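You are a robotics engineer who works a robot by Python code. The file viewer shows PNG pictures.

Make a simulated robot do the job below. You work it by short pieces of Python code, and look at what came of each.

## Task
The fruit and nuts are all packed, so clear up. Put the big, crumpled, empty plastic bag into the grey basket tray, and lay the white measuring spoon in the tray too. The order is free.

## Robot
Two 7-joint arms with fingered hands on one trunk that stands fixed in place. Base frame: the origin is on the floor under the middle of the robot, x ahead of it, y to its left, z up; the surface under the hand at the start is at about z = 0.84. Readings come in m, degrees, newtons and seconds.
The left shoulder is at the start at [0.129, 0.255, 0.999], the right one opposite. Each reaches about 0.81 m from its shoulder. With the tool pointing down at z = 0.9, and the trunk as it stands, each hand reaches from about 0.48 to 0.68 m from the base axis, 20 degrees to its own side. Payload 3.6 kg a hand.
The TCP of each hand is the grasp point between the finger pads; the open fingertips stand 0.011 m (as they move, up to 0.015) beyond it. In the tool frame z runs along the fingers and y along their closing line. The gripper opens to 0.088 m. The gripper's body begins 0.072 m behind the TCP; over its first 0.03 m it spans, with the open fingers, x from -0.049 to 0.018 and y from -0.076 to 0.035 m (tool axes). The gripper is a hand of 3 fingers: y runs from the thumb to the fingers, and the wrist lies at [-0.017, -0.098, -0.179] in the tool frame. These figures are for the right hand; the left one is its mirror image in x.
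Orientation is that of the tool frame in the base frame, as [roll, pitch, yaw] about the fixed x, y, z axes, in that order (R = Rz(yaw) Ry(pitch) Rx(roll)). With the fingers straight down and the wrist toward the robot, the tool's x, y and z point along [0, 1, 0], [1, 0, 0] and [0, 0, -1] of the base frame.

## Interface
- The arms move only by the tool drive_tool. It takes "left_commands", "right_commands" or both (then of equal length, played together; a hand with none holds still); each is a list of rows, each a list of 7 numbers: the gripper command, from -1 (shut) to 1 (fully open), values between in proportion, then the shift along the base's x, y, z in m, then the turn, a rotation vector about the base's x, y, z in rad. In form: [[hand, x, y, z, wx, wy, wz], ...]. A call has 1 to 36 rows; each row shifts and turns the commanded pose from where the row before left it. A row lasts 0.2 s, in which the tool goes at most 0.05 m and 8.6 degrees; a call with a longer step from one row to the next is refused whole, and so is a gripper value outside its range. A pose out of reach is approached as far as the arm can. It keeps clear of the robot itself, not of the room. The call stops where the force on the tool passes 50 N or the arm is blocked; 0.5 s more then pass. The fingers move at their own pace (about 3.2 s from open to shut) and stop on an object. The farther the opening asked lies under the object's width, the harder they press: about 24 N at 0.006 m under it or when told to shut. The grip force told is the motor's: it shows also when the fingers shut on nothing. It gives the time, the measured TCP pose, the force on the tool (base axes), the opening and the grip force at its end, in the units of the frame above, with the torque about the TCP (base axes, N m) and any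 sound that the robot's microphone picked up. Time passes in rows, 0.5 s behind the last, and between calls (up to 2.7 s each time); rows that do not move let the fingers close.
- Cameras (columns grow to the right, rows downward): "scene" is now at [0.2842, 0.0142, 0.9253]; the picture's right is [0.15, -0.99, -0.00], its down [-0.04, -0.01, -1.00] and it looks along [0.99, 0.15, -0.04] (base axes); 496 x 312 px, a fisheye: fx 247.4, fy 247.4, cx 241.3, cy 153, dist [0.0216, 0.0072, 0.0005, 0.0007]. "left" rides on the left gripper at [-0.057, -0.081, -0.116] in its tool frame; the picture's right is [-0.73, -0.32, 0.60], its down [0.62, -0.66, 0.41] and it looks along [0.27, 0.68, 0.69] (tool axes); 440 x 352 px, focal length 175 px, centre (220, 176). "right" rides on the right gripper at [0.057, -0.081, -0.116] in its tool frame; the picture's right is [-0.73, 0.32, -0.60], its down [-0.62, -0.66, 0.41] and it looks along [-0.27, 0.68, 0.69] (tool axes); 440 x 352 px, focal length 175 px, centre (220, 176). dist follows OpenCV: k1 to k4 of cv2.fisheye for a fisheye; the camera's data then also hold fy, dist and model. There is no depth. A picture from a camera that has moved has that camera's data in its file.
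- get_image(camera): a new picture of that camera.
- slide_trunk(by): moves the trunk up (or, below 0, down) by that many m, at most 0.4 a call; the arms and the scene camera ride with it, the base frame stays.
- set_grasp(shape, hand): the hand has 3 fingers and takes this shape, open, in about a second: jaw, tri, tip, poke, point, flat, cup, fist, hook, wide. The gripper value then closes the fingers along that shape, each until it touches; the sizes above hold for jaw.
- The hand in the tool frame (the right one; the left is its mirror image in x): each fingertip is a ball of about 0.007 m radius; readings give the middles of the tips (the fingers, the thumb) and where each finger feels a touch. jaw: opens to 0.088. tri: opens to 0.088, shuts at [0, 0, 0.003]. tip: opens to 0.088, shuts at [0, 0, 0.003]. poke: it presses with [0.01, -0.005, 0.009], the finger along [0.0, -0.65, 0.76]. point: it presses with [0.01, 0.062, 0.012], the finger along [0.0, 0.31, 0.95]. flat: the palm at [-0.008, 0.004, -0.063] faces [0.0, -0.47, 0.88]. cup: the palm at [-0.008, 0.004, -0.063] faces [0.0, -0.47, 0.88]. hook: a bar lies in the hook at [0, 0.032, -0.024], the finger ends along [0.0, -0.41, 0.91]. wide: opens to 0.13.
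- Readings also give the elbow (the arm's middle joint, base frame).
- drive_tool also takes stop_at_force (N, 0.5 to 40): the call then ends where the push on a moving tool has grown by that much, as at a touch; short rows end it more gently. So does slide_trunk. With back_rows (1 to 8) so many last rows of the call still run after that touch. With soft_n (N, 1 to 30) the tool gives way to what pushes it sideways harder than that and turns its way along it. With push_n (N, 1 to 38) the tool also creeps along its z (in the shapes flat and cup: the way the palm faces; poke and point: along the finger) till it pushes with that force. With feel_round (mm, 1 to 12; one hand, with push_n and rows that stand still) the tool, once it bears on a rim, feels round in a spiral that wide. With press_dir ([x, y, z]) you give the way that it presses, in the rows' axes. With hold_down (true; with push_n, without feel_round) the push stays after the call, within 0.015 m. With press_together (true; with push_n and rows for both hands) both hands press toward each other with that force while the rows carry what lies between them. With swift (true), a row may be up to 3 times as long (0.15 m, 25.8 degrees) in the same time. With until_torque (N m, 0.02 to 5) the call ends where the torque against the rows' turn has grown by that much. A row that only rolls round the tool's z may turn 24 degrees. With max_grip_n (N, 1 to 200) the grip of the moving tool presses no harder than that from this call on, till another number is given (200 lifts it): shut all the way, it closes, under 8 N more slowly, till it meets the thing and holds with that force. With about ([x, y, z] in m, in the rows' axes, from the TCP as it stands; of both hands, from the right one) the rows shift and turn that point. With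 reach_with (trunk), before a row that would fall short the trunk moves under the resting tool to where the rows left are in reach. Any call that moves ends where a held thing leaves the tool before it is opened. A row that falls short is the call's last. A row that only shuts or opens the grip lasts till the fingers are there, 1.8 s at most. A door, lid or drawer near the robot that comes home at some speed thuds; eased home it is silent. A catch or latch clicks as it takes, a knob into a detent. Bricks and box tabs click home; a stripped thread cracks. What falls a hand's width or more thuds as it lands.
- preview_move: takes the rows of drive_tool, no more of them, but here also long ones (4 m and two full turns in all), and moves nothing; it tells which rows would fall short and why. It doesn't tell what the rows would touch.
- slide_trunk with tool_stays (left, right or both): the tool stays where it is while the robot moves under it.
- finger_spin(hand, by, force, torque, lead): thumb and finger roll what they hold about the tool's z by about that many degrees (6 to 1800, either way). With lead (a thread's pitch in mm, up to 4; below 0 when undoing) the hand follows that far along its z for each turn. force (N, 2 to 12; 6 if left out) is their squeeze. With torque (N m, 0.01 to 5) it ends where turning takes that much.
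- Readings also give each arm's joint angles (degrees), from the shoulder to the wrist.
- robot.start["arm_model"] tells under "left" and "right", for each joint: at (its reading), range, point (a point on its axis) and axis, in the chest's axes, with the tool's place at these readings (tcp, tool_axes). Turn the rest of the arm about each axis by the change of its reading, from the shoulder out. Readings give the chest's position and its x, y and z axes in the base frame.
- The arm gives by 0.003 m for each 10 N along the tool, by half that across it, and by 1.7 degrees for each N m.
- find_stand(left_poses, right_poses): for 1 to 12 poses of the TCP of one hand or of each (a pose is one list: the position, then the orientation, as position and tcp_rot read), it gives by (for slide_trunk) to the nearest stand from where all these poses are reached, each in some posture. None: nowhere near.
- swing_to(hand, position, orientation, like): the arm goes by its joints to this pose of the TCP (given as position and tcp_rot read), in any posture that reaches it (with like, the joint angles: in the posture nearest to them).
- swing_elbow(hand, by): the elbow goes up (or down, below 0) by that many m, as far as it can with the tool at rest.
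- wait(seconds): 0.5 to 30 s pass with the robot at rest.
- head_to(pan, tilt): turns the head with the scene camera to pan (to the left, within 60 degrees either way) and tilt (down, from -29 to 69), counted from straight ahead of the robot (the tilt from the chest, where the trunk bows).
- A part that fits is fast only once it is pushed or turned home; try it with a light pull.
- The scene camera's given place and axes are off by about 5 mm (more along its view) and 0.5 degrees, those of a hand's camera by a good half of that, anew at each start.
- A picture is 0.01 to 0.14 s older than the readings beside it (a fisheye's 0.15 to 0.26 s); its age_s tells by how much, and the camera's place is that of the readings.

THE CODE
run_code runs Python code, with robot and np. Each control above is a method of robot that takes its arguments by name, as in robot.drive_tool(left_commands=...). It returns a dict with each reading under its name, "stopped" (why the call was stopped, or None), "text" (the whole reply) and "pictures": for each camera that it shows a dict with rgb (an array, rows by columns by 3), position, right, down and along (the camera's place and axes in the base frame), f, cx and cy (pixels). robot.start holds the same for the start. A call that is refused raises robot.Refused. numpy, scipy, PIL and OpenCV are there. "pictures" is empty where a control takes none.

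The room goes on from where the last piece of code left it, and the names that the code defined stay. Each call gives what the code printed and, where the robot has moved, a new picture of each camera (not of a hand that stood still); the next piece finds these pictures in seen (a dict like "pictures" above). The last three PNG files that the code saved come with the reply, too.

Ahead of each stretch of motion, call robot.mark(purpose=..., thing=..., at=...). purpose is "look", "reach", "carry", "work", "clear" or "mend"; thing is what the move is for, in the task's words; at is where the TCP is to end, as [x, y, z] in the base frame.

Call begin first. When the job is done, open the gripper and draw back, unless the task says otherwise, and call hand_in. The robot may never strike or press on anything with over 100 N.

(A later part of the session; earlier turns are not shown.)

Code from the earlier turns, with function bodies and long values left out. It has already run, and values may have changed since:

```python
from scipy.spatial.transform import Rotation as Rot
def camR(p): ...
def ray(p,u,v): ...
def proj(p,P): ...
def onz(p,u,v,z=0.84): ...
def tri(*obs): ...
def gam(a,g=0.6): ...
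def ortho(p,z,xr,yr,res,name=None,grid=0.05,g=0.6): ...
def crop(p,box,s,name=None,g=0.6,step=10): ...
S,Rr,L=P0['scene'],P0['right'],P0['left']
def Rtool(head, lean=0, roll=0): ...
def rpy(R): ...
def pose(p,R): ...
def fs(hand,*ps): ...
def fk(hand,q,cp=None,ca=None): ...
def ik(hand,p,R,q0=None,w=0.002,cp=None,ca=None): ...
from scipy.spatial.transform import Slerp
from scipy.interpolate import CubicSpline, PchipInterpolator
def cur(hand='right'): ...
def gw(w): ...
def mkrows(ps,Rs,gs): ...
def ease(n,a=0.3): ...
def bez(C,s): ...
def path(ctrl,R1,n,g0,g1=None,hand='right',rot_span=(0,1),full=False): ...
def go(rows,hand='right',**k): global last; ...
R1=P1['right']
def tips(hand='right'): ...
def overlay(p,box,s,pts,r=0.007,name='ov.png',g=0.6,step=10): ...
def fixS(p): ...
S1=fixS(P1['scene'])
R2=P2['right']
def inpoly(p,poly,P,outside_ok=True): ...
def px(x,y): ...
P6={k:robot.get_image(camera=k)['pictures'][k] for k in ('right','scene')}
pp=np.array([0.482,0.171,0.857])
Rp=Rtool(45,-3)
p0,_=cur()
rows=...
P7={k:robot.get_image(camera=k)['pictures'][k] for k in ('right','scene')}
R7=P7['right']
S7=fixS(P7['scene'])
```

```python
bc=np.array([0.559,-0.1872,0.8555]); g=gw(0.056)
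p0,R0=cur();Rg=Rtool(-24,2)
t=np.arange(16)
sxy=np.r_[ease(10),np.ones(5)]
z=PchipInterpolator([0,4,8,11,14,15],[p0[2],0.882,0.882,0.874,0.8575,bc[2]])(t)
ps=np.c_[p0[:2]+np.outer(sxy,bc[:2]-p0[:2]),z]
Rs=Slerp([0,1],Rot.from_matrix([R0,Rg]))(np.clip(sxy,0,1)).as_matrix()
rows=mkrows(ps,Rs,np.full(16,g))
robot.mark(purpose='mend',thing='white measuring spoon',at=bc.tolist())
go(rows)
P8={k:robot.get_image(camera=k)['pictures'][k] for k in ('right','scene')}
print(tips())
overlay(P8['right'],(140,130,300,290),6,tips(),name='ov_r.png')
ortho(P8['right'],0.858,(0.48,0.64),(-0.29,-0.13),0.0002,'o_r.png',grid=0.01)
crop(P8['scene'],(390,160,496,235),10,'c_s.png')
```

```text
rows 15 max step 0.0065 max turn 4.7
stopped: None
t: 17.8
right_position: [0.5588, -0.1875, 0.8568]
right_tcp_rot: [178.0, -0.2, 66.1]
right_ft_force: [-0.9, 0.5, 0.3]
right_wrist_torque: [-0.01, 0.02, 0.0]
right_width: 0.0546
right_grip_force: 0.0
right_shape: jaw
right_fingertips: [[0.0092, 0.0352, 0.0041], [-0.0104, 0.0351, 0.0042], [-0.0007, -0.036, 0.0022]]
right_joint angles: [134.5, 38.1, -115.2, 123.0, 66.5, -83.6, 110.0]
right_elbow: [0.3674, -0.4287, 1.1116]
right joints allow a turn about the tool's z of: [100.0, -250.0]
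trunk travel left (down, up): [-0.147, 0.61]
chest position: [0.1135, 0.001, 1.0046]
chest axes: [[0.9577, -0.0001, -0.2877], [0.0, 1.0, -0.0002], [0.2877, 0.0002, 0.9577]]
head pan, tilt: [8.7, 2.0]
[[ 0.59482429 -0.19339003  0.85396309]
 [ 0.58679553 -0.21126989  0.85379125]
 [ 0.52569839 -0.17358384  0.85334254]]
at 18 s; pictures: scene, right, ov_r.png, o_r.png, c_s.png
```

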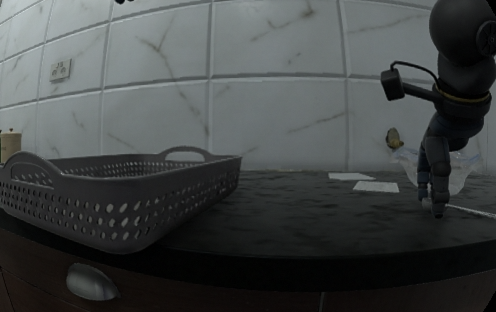

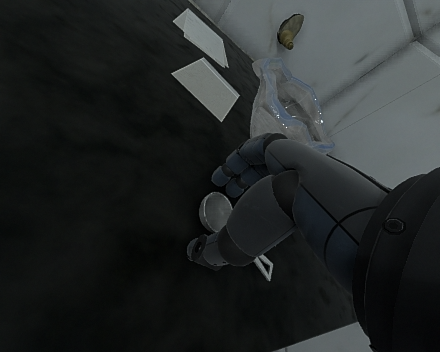

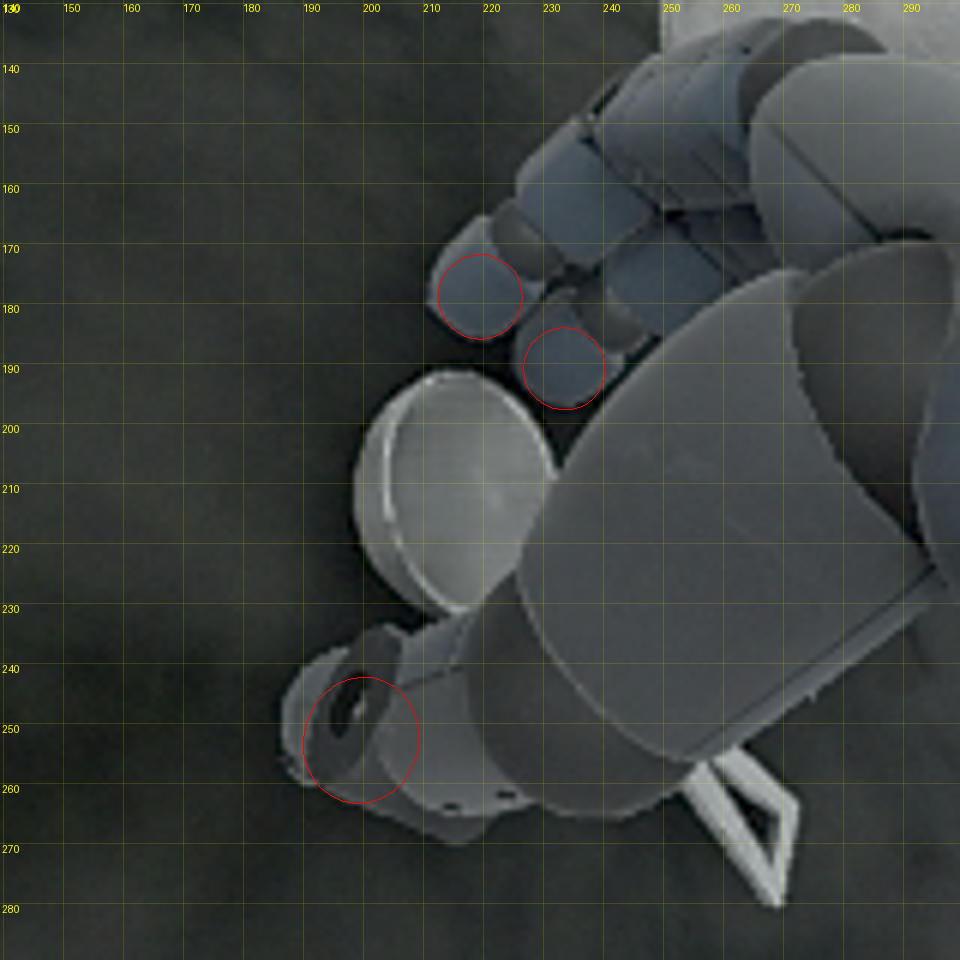

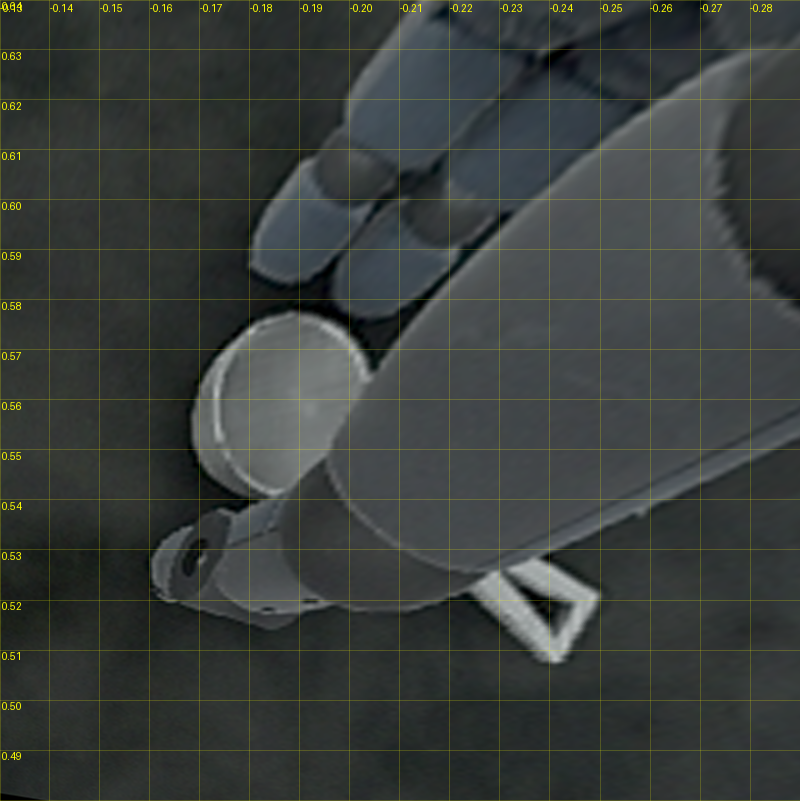

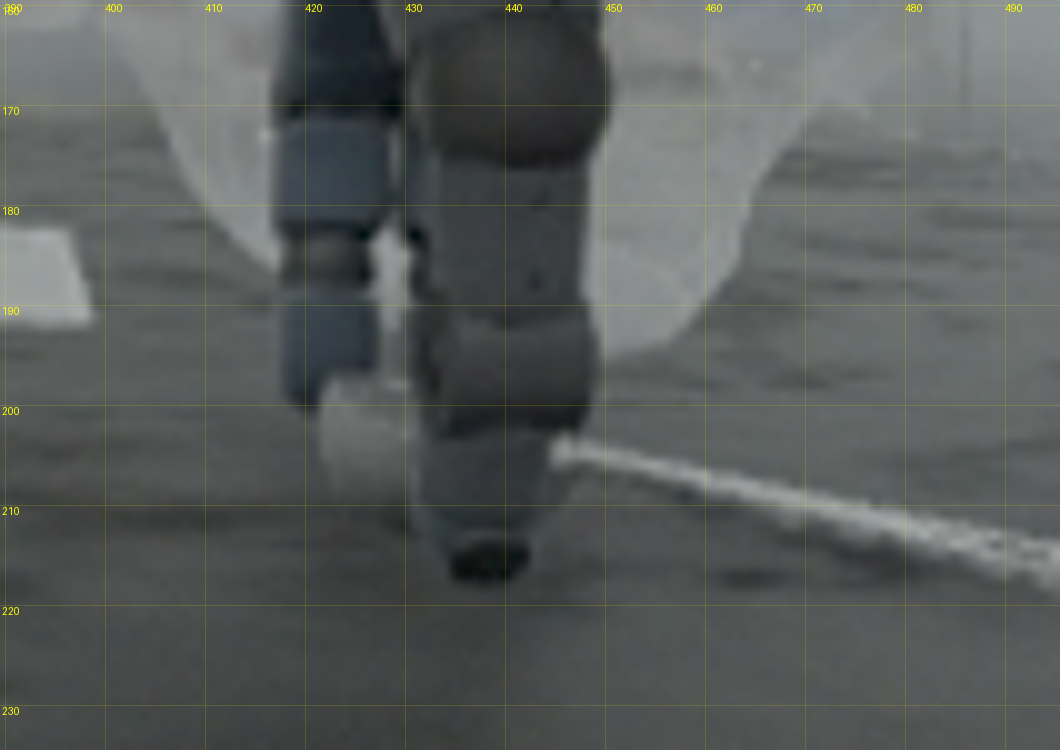

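```python
robot.mark(purpose='mend',thing='white measuring spoon',at=[0.559,-0.1872,0.855])
go([[gw(0.050),0,0,-0.0007,0,0,0],[gw(0.044),0,0,-0.0006,0,0,0],[-1,0,0,0,0,0,0],[-1,0,0,0,0,0,0]],max_grip_n=5)
P9={k:robot.get_image(camera=k)['pictures'][k] for k in ('right','scene')}
print(tips())
overlay(P9['right'],(140,130,300,290),6,tips(),name='ov_r.png')
crop(P9['scene'],(390,160,496,235),10,'c_s.png')
```

```text
stopped: None
t: 20.8
right_position: [0.5593, -0.1884, 0.8554]
right_tcp_rot: [178.0, -0.2, 66.1]
right_ft_force: [-0.2, -0.5, -0.7]
right_mean force: [0.0, -0.44, 0.05]
right_wrist_torque: [0.02, -0.02, 0.0]
right_width: 0.0287
right_grip_force: 5.2
right_shape: jaw
right_fingertips: [[0.0103, 0.0204, 0.0042], [-0.0112, 0.0198, 0.0046], [0.0007, -0.0237, 0.0018]]
right_touch: [-, [-0.009, 0.014, 0.0027], [-0.0006, -0.0183, 0.0011]]
right_joint angles: [134.3, 38.1, -115.3, 122.9, 66.3, -83.5, 110.0]
right_elbow: [0.3639, -0.4263, 1.1111]
right joints allow a turn about the tool's z of: [100.0, -250.0]
trunk travel left (down, up): [-0.147, 0.61]
chest position: [0.1135, 0.001, 1.0046]
chest axes: [[0.9577, -0.0001, -0.2876], [0.0, 1.0, -0.0002], [0.2876, 0.0002, 0.9577]]
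head pan, tilt: [8.7, 2.0]
[[ 0.58225129 -0.18729136  0.85195048]
 [ 0.57300594 -0.20670907  0.85145474]
 [ 0.53799012 -0.17818109  0.85277644]]
at 21 s; pictures: scene, right, ov_r.png, c_s.png
```

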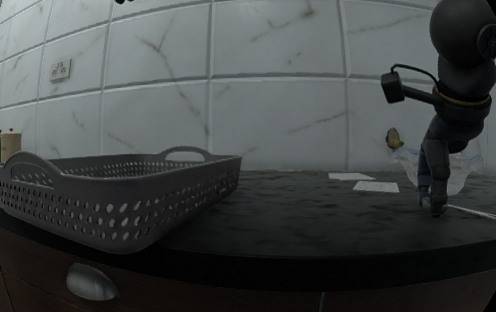

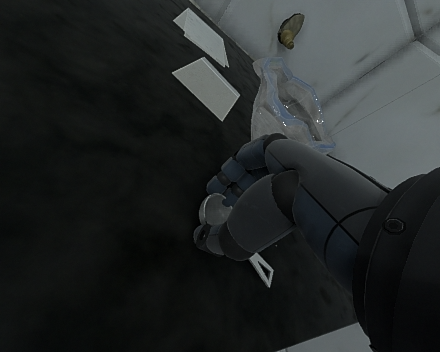

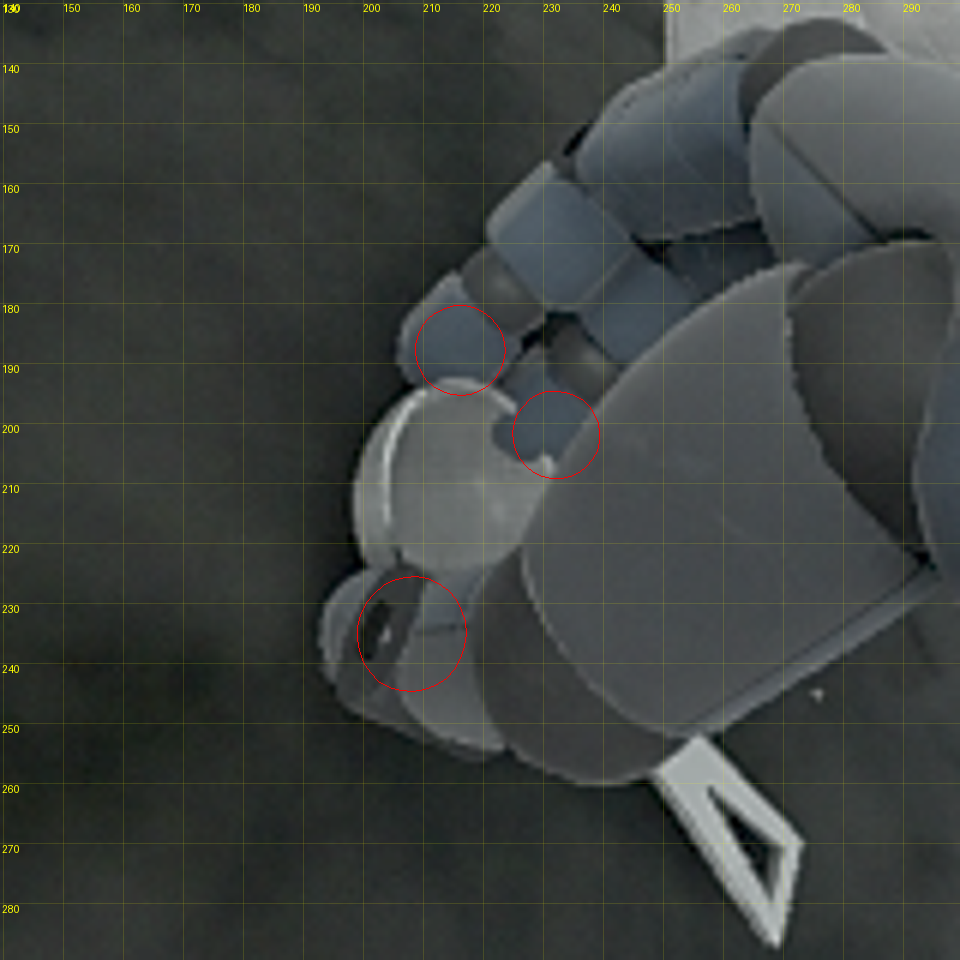

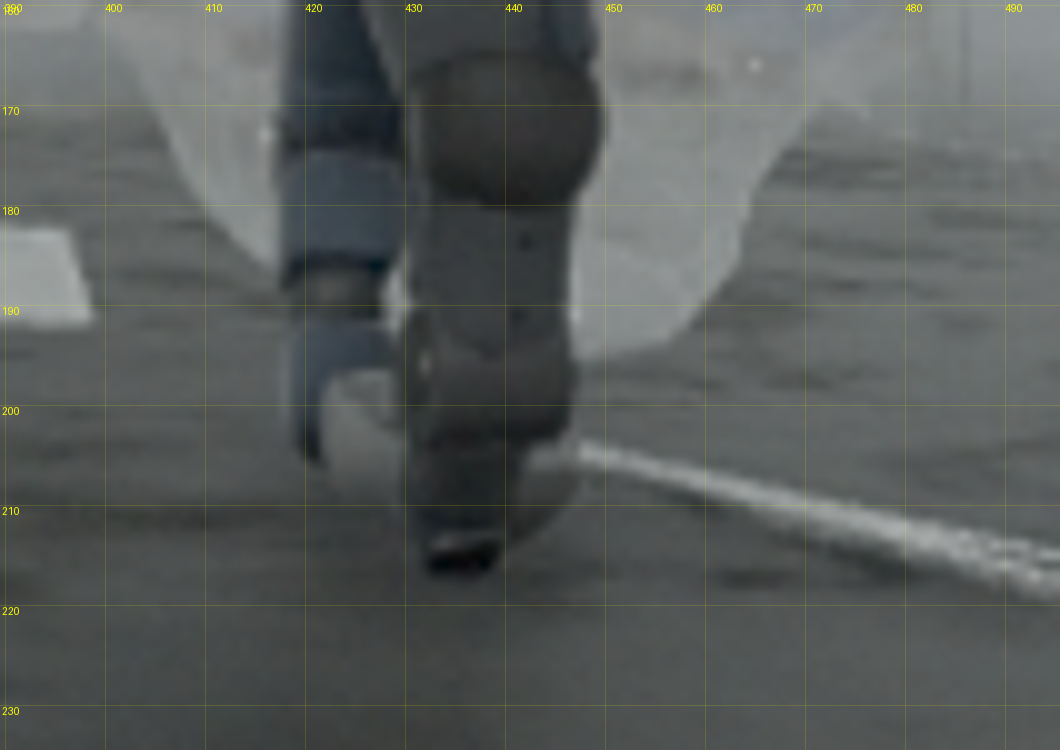

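```python
pp=np.array([0.459,0.178,0.859]);Rp=Rtool(70,-5)
p0,_=cur()
rows,ps,Rs=path([p0+[0,0,0.13],[0.54,-0.04,1.005],[pp[0],pp[1],1.02],[pp[0],pp[1],0.935]],Rp,22,-1,rot_span=(0.05,0.95),full=True)
print(ps.round(3)[12:])
print(robot.preview_move(right_commands=rows+[[-1,0,0,-0.076,0,0,0]])['text'])
robot.mark(purpose='carry',thing='white measuring spoon',at=pp.tolist())
go(rows[:3])
P10={k:robot.get_image(camera=k)['pictures'][k] for k in ('right','scene')}
overlay(P10['right'],(140,130,300,310),5,tips(),name='ov_r.png')
crop(P10['scene'],(390,150,496,225),10,'c_s.png')
```

```text
rows 22 max step 0.0308 max turn 6.8
[[0.514 0.006 0.993]
 [0.506 0.035 0.994]
 [0.497 0.065 0.994]
 [0.488 0.094 0.991]
 [0.478 0.122 0.986]
 [0.471 0.145 0.977]
 [0.465 0.162 0.967]
 [0.461 0.173 0.955]
 [0.459 0.177 0.944]
 [0.459 0.178 0.937]
 [0.459 0.178 0.935]]
every row is in reach
right fingertips at the last pose, as now bent (base frame): [[0.456, 0.201, 0.852], [0.475, 0.194, 0.852], [0.449, 0.157, 0.858]]
stopped: None
t: 21.8
right_position: [0.5579, -0.1858, 0.8766]
right_tcp_rot: [178.2, -0.1, 66.1]
right_ft_force: [0.8, 0.0, -0.4]
right_wrist_torque: [-0.02, 0.0, 0.0]
right_width: 0.0284
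right_grip_force: 4.7
right_shape: jaw
right_fingertips: [[0.0103, 0.0204, 0.0042], [-0.0112, 0.0198, 0.0046], [0.0007, -0.0237, 0.0018]]
right_touch: [-, [-0.009, 0.0153, 0.0036], [-0.0008, -0.0178, 0.0008]]
right_joint angles: [136.2, 38.3, -113.3, 122.3, 69.3, -84.8, 108.0]
right_elbow: [0.3618, -0.4278, 1.1224]
right joints allow a turn about the tool's z of: [100.0, -250.0]
trunk travel left (down, up): [-0.147, 0.61]
chest position: [0.1134, 0.001, 1.0046]
chest axes: [[0.9578, 0.0, -0.2876], [0.0, 1.0, -0.0002], [0.2876, 0.0002, 0.9578]]
head pan, tilt: [8.7, 2.0]
at 22 s; pictures: scene, right, ov_r.png, c_s.png
```

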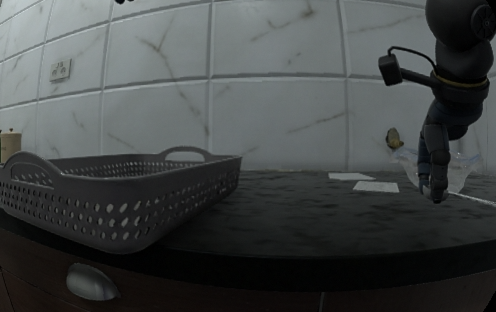

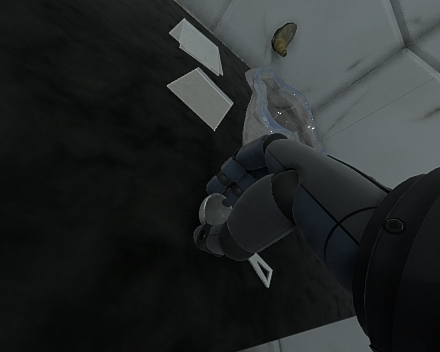

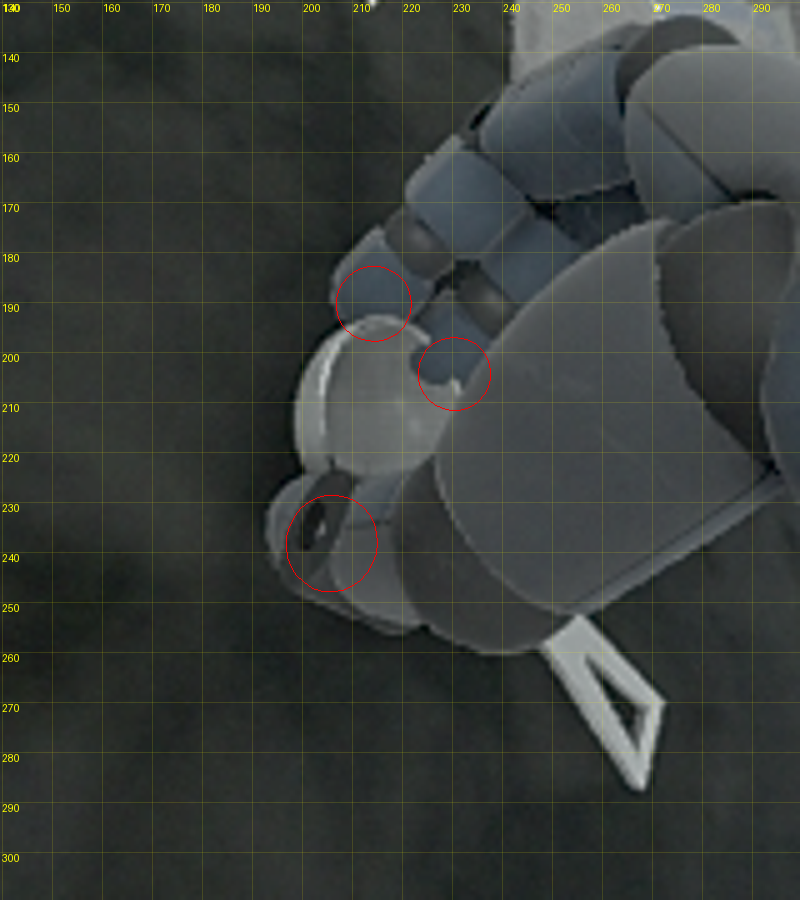

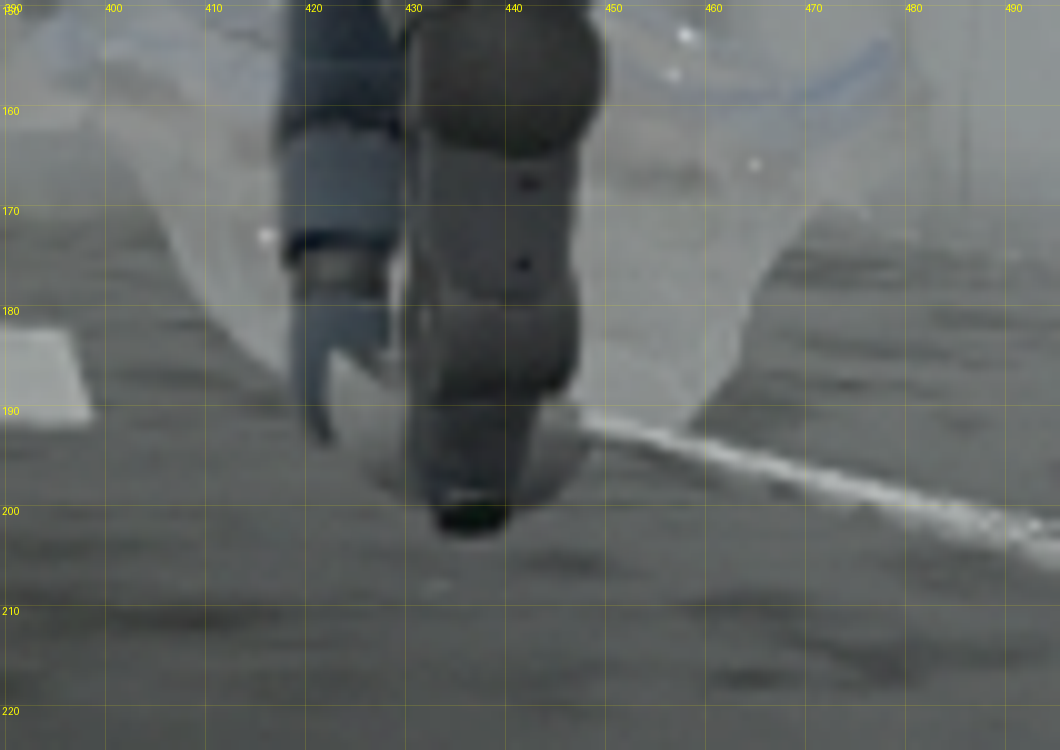

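```python
robot.mark(purpose='carry',thing='white measuring spoon',at=pp.tolist())
go(rows[3:])
P11={k:robot.get_image(camera=k)['pictures'][k] for k in ('right','scene','left')}
crop(P11['right'],(0,0,440,352),3,'c_r.png',step=20)
crop(P11['scene'],(0,0,300,280),4,'c_s.png',step=20)
crop(P11['left'],(200,110,440,352),4,'c_l.png',step=20)
```

```text
stopped: None
t: 26.6
right_position: [0.4587, 0.1773, 0.9348]
right_tcp_rot: [-175.0, 0.4, 159.6]
right_ft_force: [-0.1, -0.2, 0.0]
right_wrist_torque: [0.0, 0.03, -0.02]
right_width: 0.0278
right_grip_force: 5.1
right_shape: jaw
right_fingertips: [[0.0094, 0.0203, 0.0033], [-0.0104, 0.0201, 0.0038], [-0.0002, -0.0247, 0.003]]
right_touch: [-, [-0.0092, 0.0154, 0.0034], [-0.0012, -0.0188, 0.0024]]
right_joint angles: [127.5, -6.0, -89.1, 84.4, 97.7, -61.1, 24.0]
right_elbow: [0.4151, -0.1937, 1.1119]
right joints allow a turn about the tool's z of: [70.0, -60.0]
trunk travel left (down, up): [-0.147, 0.61]
chest position: [0.1142, 0.0009, 1.0044]
chest axes: [[0.9574, -0.0003, -0.2889], [0.0, 1.0, -0.0011], [0.2889, 0.001, 0.9574]]
head pan, tilt: [8.7, 2.0]
at 27 s; pictures: scene, right, c_r.png, c_s.png, c_l.png
```

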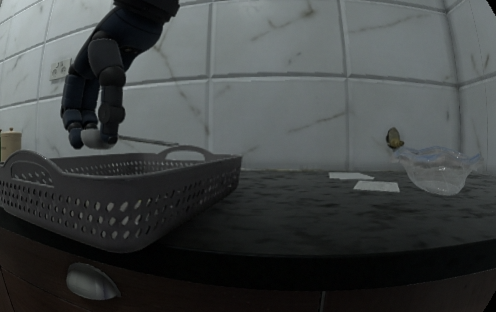

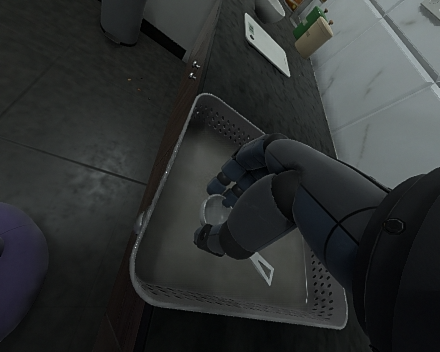

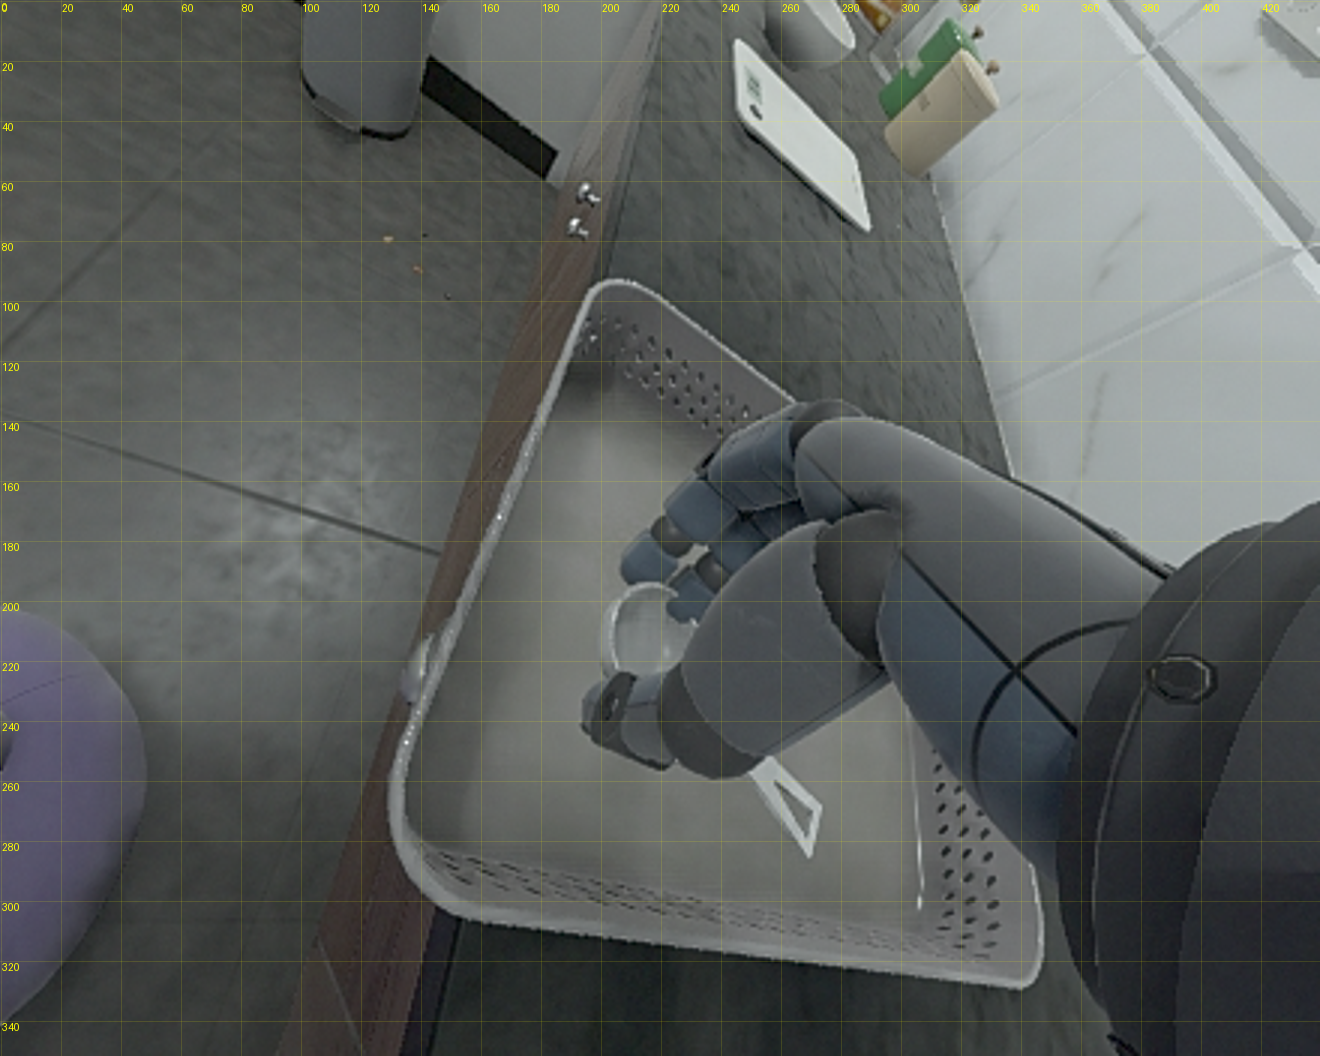

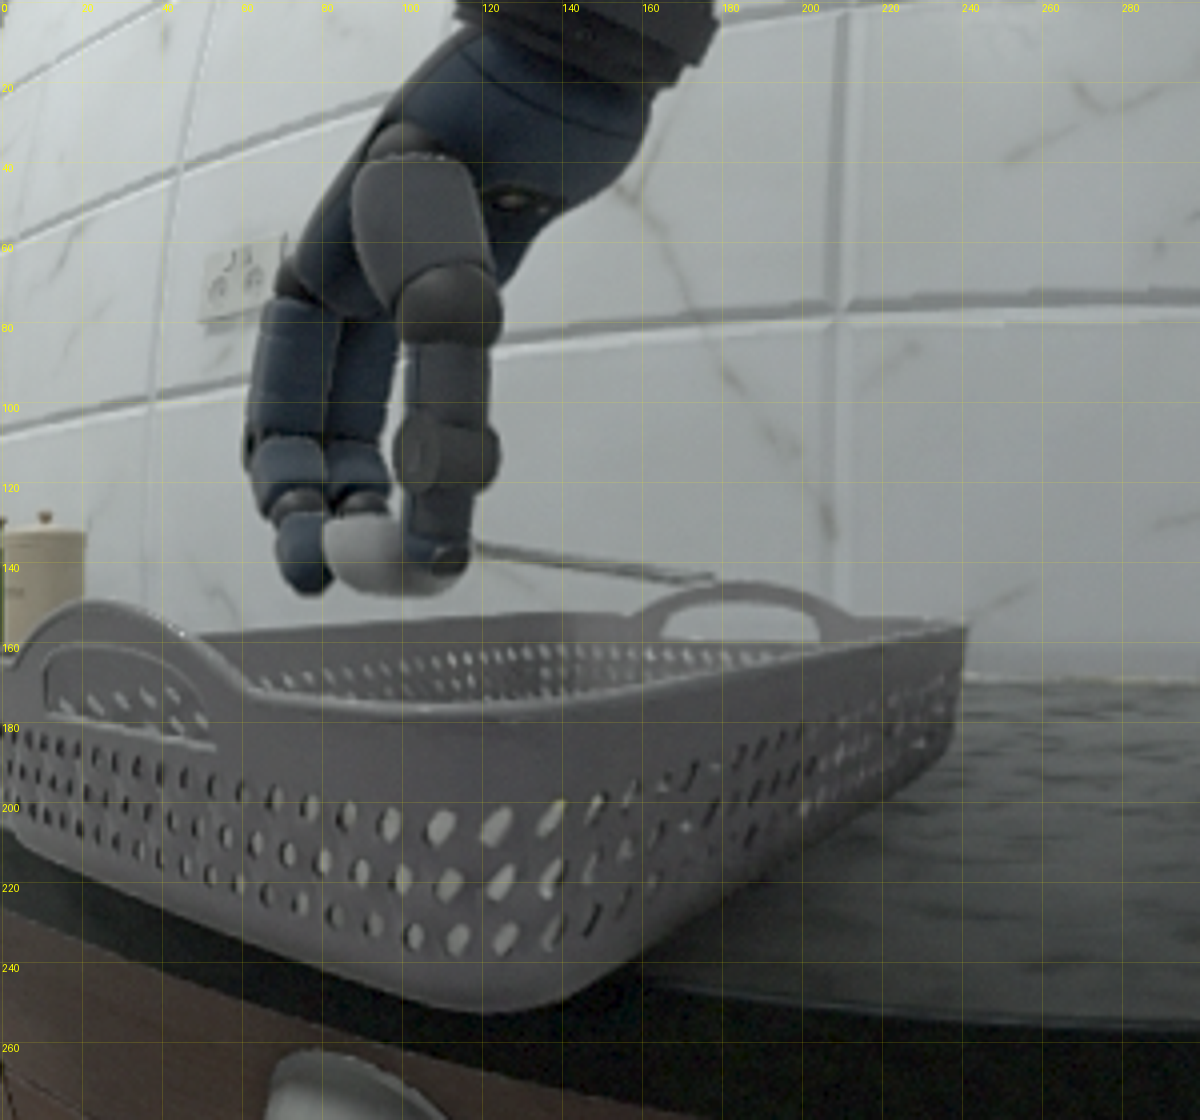

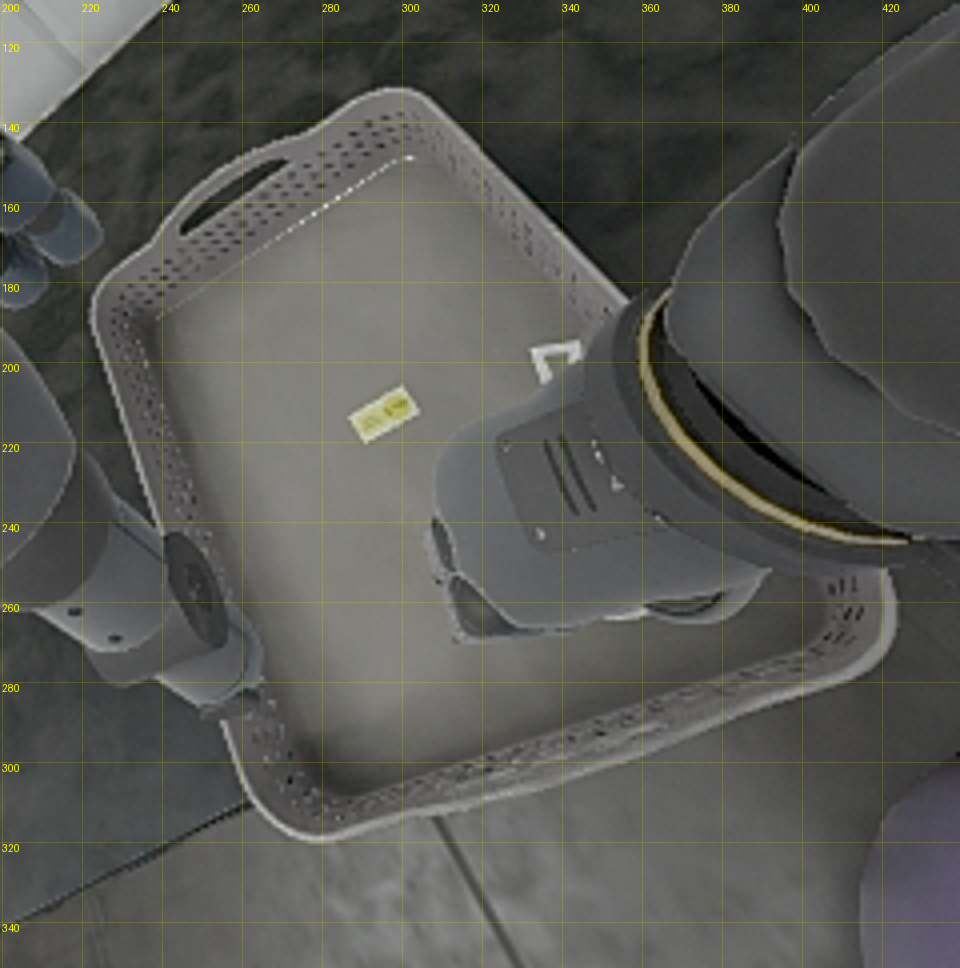

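```python
R11,L11,S11=P11['right'],P11['left'],P11['scene']
print('end R',tri((R11,269.3,285.3),(L11,344.7,195)),'end L',tri((R11,273.5,268),(L11,332,197)))
print('bowl',tri((R11,215,211),(S11,99,131)))
ortho(R11,0.843,(0.38,0.66),(0.05,0.33),0.0003,'o_r.png',grid=0.02)
ortho(R11,0.903,(0.38,0.66),(0.05,0.33),0.0003,'o_r2.png',grid=0.02)
```

```text
end R (array([0.5346, 0.1246, 0.9244]), [0.0018, 0.0018]) end L (array([0.5439, 0.1405, 0.9227]), [0.0013, 0.0013])
bowl (array([0.4589, 0.1741, 0.9373]), [0.0039, 0.0039])
at 27 s; pictures: o_r.png, o_r2.png
```

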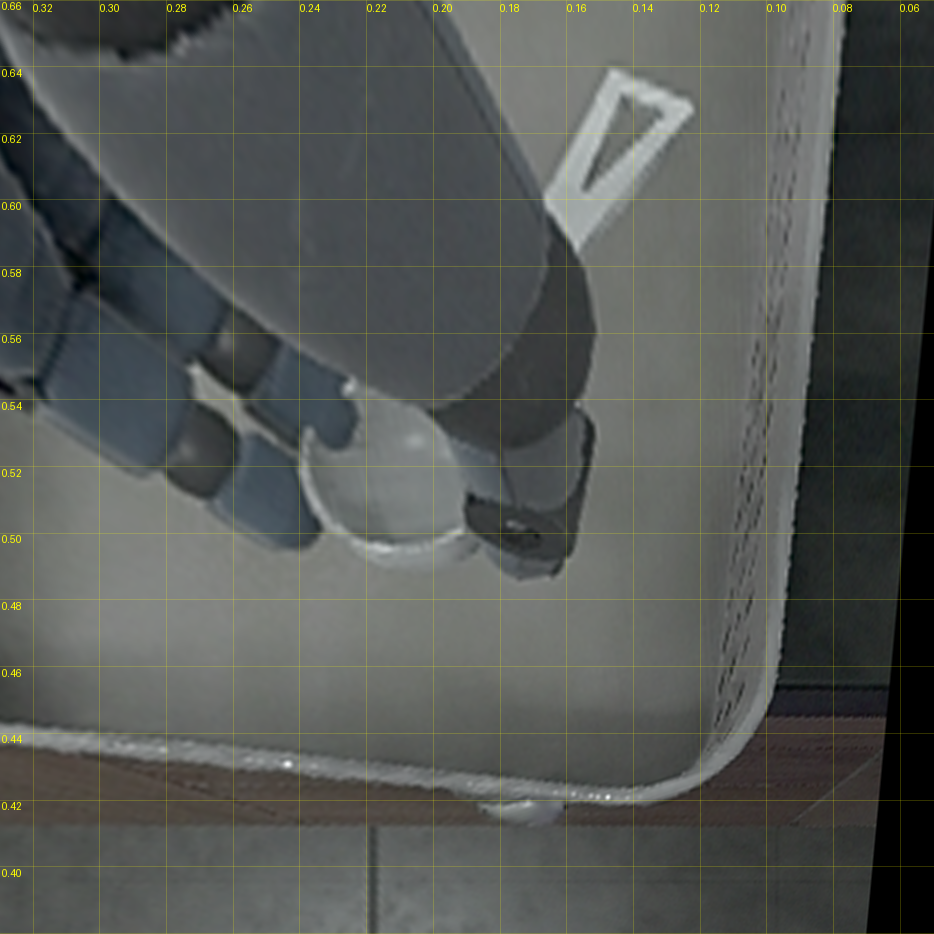

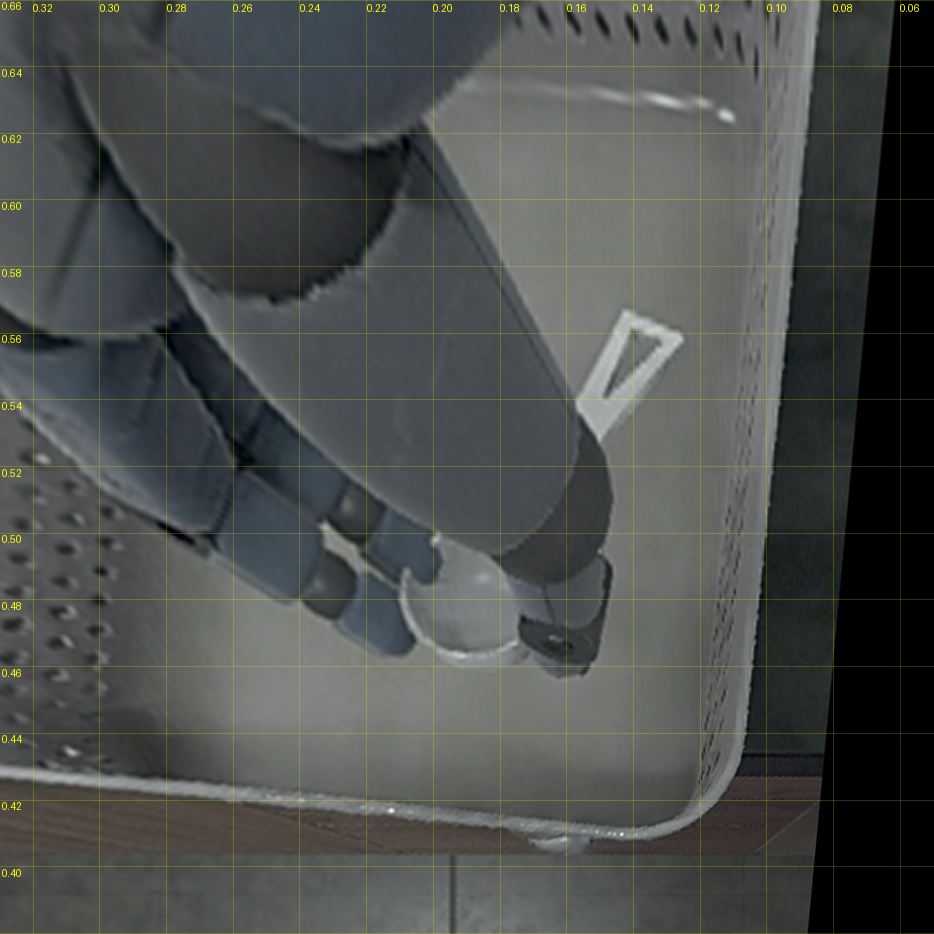

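```python
pp=np.array([0.458,0.175,0.858])
robot.mark(purpose='carry',thing='white measuring spoon',at=pp.tolist())
go(path([pp],Rp,9,-1)+[[-1,0,0,0,0,0,0]]*2)
P12={k:robot.get_image(camera=k)['pictures'][k] for k in ('right','scene','left')}
crop(P12['right'],(80,100,360,352),4,'c_r.png',step=20)
crop(P12['scene'],(0,0,300,280),4,'c_s.png',step=20)
crop(P12['left'],(200,110,440,352),4,'c_l.png',step=20)
```

```text
rows 9 max step 0.0121 max turn 0.1
stopped: None
t: 28.9
right_position: [0.4575, 0.1769, 0.8582]
right_tcp_rot: [-175.0, -0.3, 160.2]
right_ft_force: [0.2, -0.2, 0.4]
right_mean force: [0.75, -0.08, 0.13]
right_wrist_torque: [0.02, -0.01, 0.01]
right_width: 0.0278
right_grip_force: 5.0
right_shape: jaw
right_fingertips: [[0.0094, 0.0203, 0.0033], [-0.0104, 0.0201, 0.0038], [-0.0002, -0.0247, 0.003]]
right_touch: [-, [-0.0091, 0.0149, 0.0035], [-0.0005, -0.0184, 0.0026]]
right_joint angles: [118.5, -5.4, -93.2, 88.7, 87.6, -56.7, 27.8]
right_elbow: [0.4322, -0.196, 1.0635]
right joints allow a turn about the tool's z of: [70.0, -70.0]
trunk travel left (down, up): [-0.147, 0.61]
chest position: [0.1143, 0.0009, 1.0042]
chest axes: [[0.9573, -0.0003, -0.2891], [0.0, 1.0, -0.0011], [0.2891, 0.0011, 0.9573]]
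head pan, tilt: [8.7, 2.0]
at 29 s; pictures: scene, right, c_r.png, c_s.png, c_l.png
```

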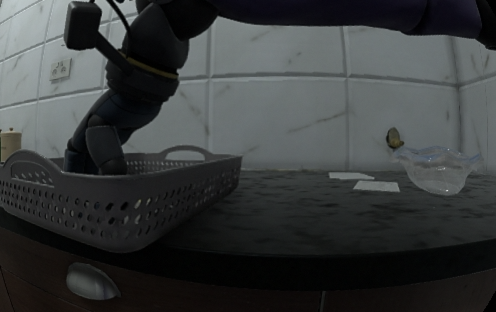

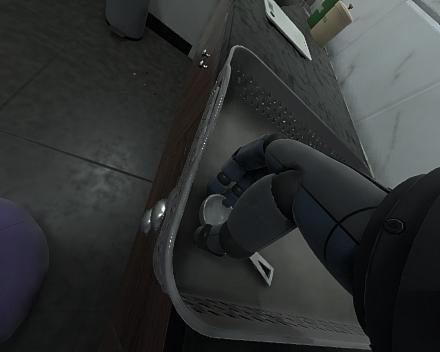

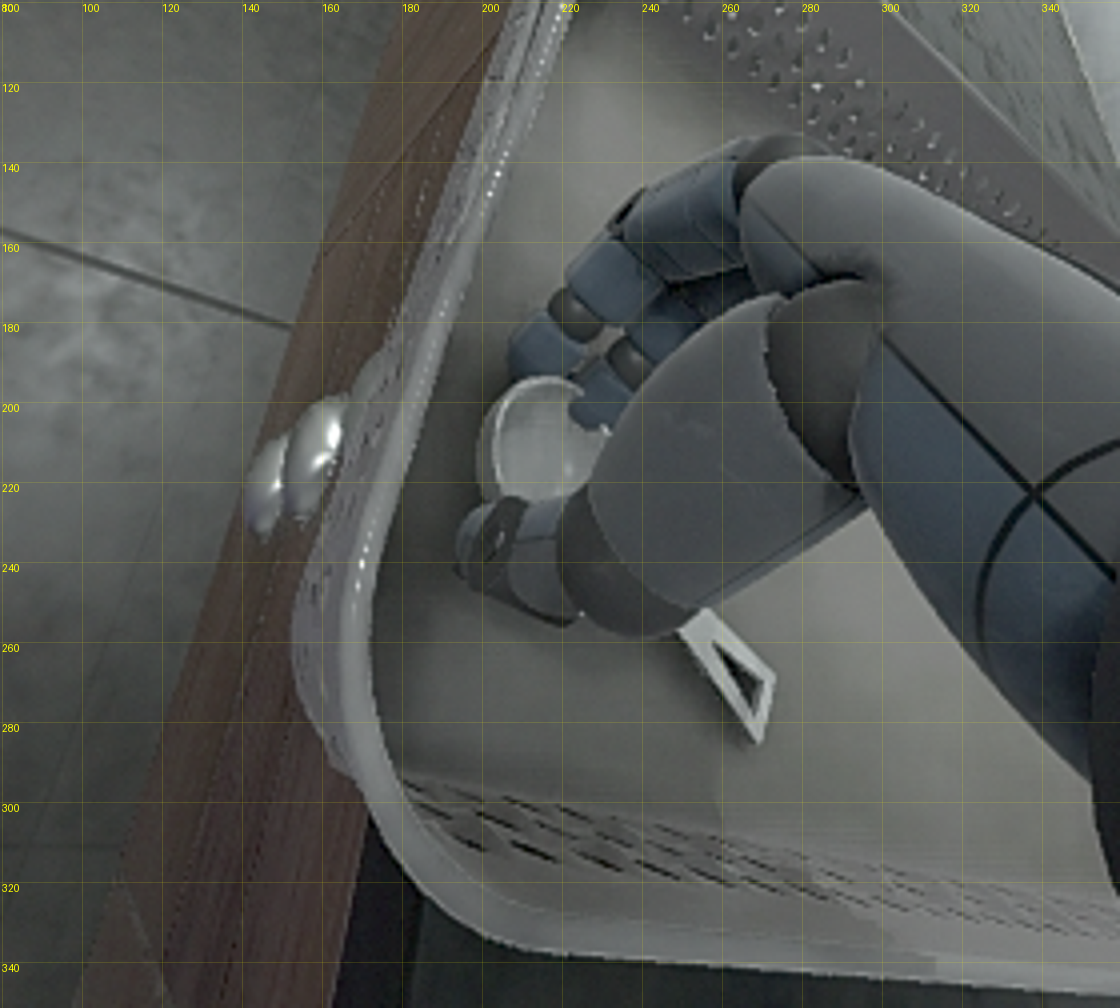

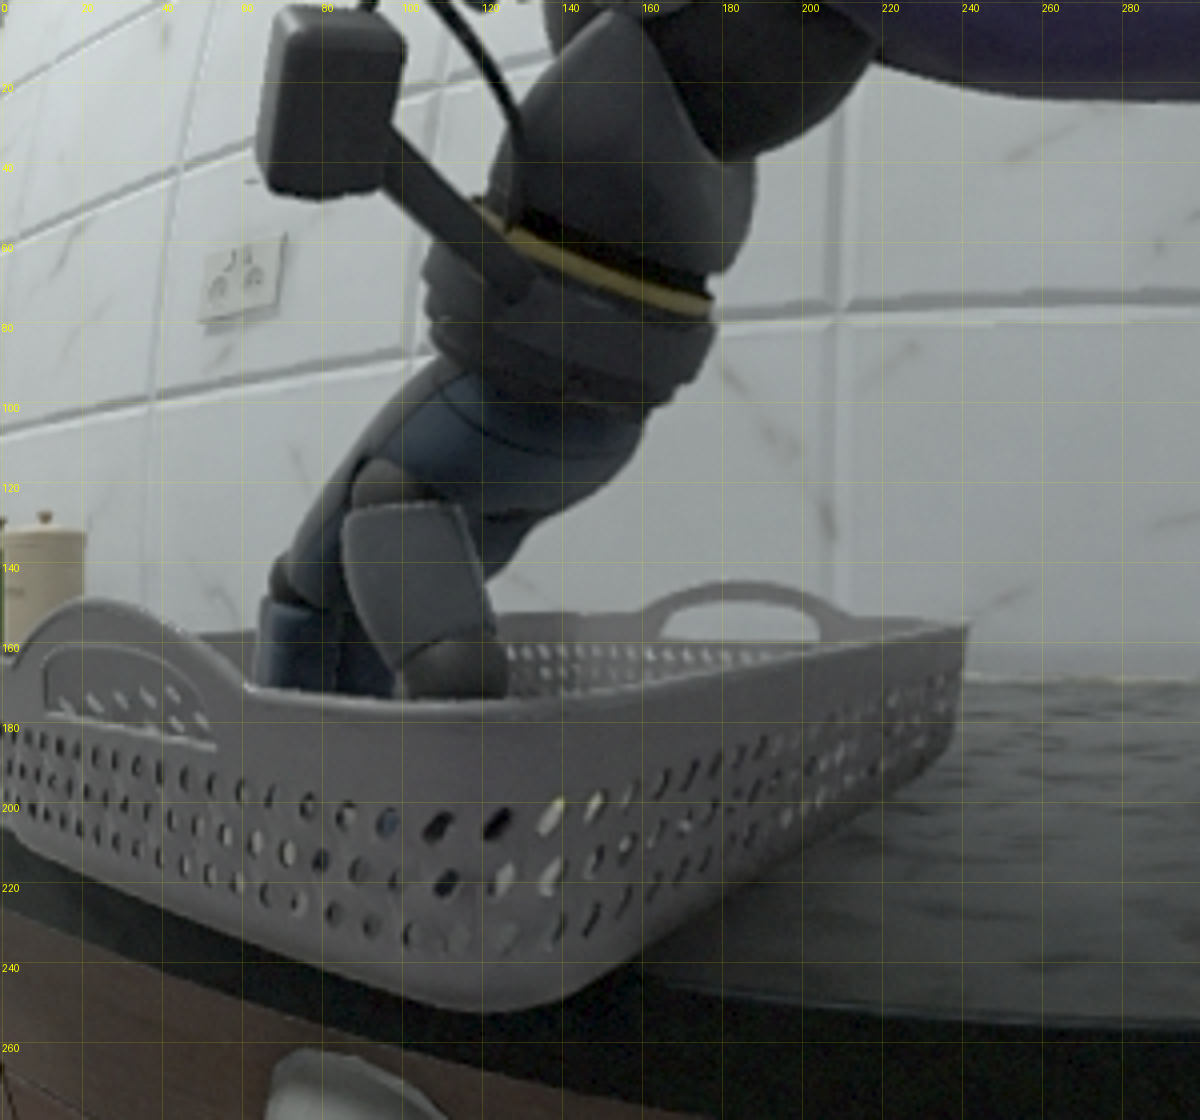

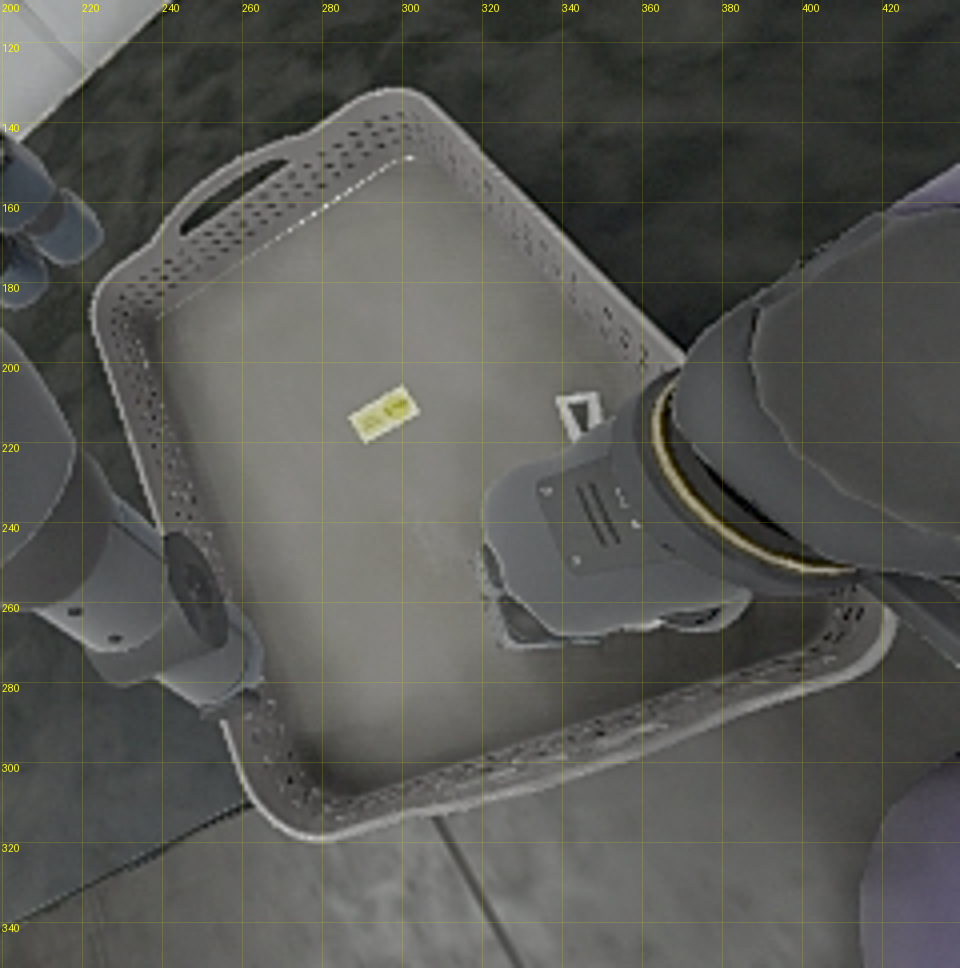

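```python
R10=P10['right']
crop(R10,(235,55,335,165),9,'c_r.png',g=0.7)
print('flap tip',tri((Rr,217,212),(R1,216.5,122.5),(R2,253,85),(S1,477,171)))
print('zip right end',tri((R1,231.5,94),(R2,269,54),(S1,478,153)))
print('zip dark start',tri((Rr,219,202.5),(R1,216,107),(R2,255,62.5),(S1,470,158)))
print('crest peak',tri((R1,190,102),(R2,232,35),(S1,446,151)))
print('seam top',tri((R1,177.3,120),(R2,211.7,63.5),(S1,441,168)))
ortho(R1,0.903,(0.62,0.80),(-0.46,-0.24),0.0002,'o_r.png',grid=0.01,g=0.8)
ortho(Rr,0.903,(0.62,0.80),(-0.46,-0.24),0.0002,'o_r2.png',grid=0.01,g=0.8)
```

```text
flap tip (array([ 0.68  , -0.3819,  0.8777]), [0.0016, 0.0024, 0.0028, 0.0055])
zip right end (array([ 0.7211, -0.4254,  0.9099]), [0.0023, 0.0035, 0.0056])
zip dark start (array([ 0.6928, -0.3667,  0.9024]), [0.0044, 0.0017, 0.0038, 0.0089])
crest peak (array([ 0.6883, -0.2988,  0.9155]), [0.0028, 0.0061, 0.008])
seam top (array([ 0.6799, -0.2855,  0.8863]), [0.0012, 0.0048, 0.0048])
at 29 s; pictures: c_r.png, o_r.png, o_r2.png
```

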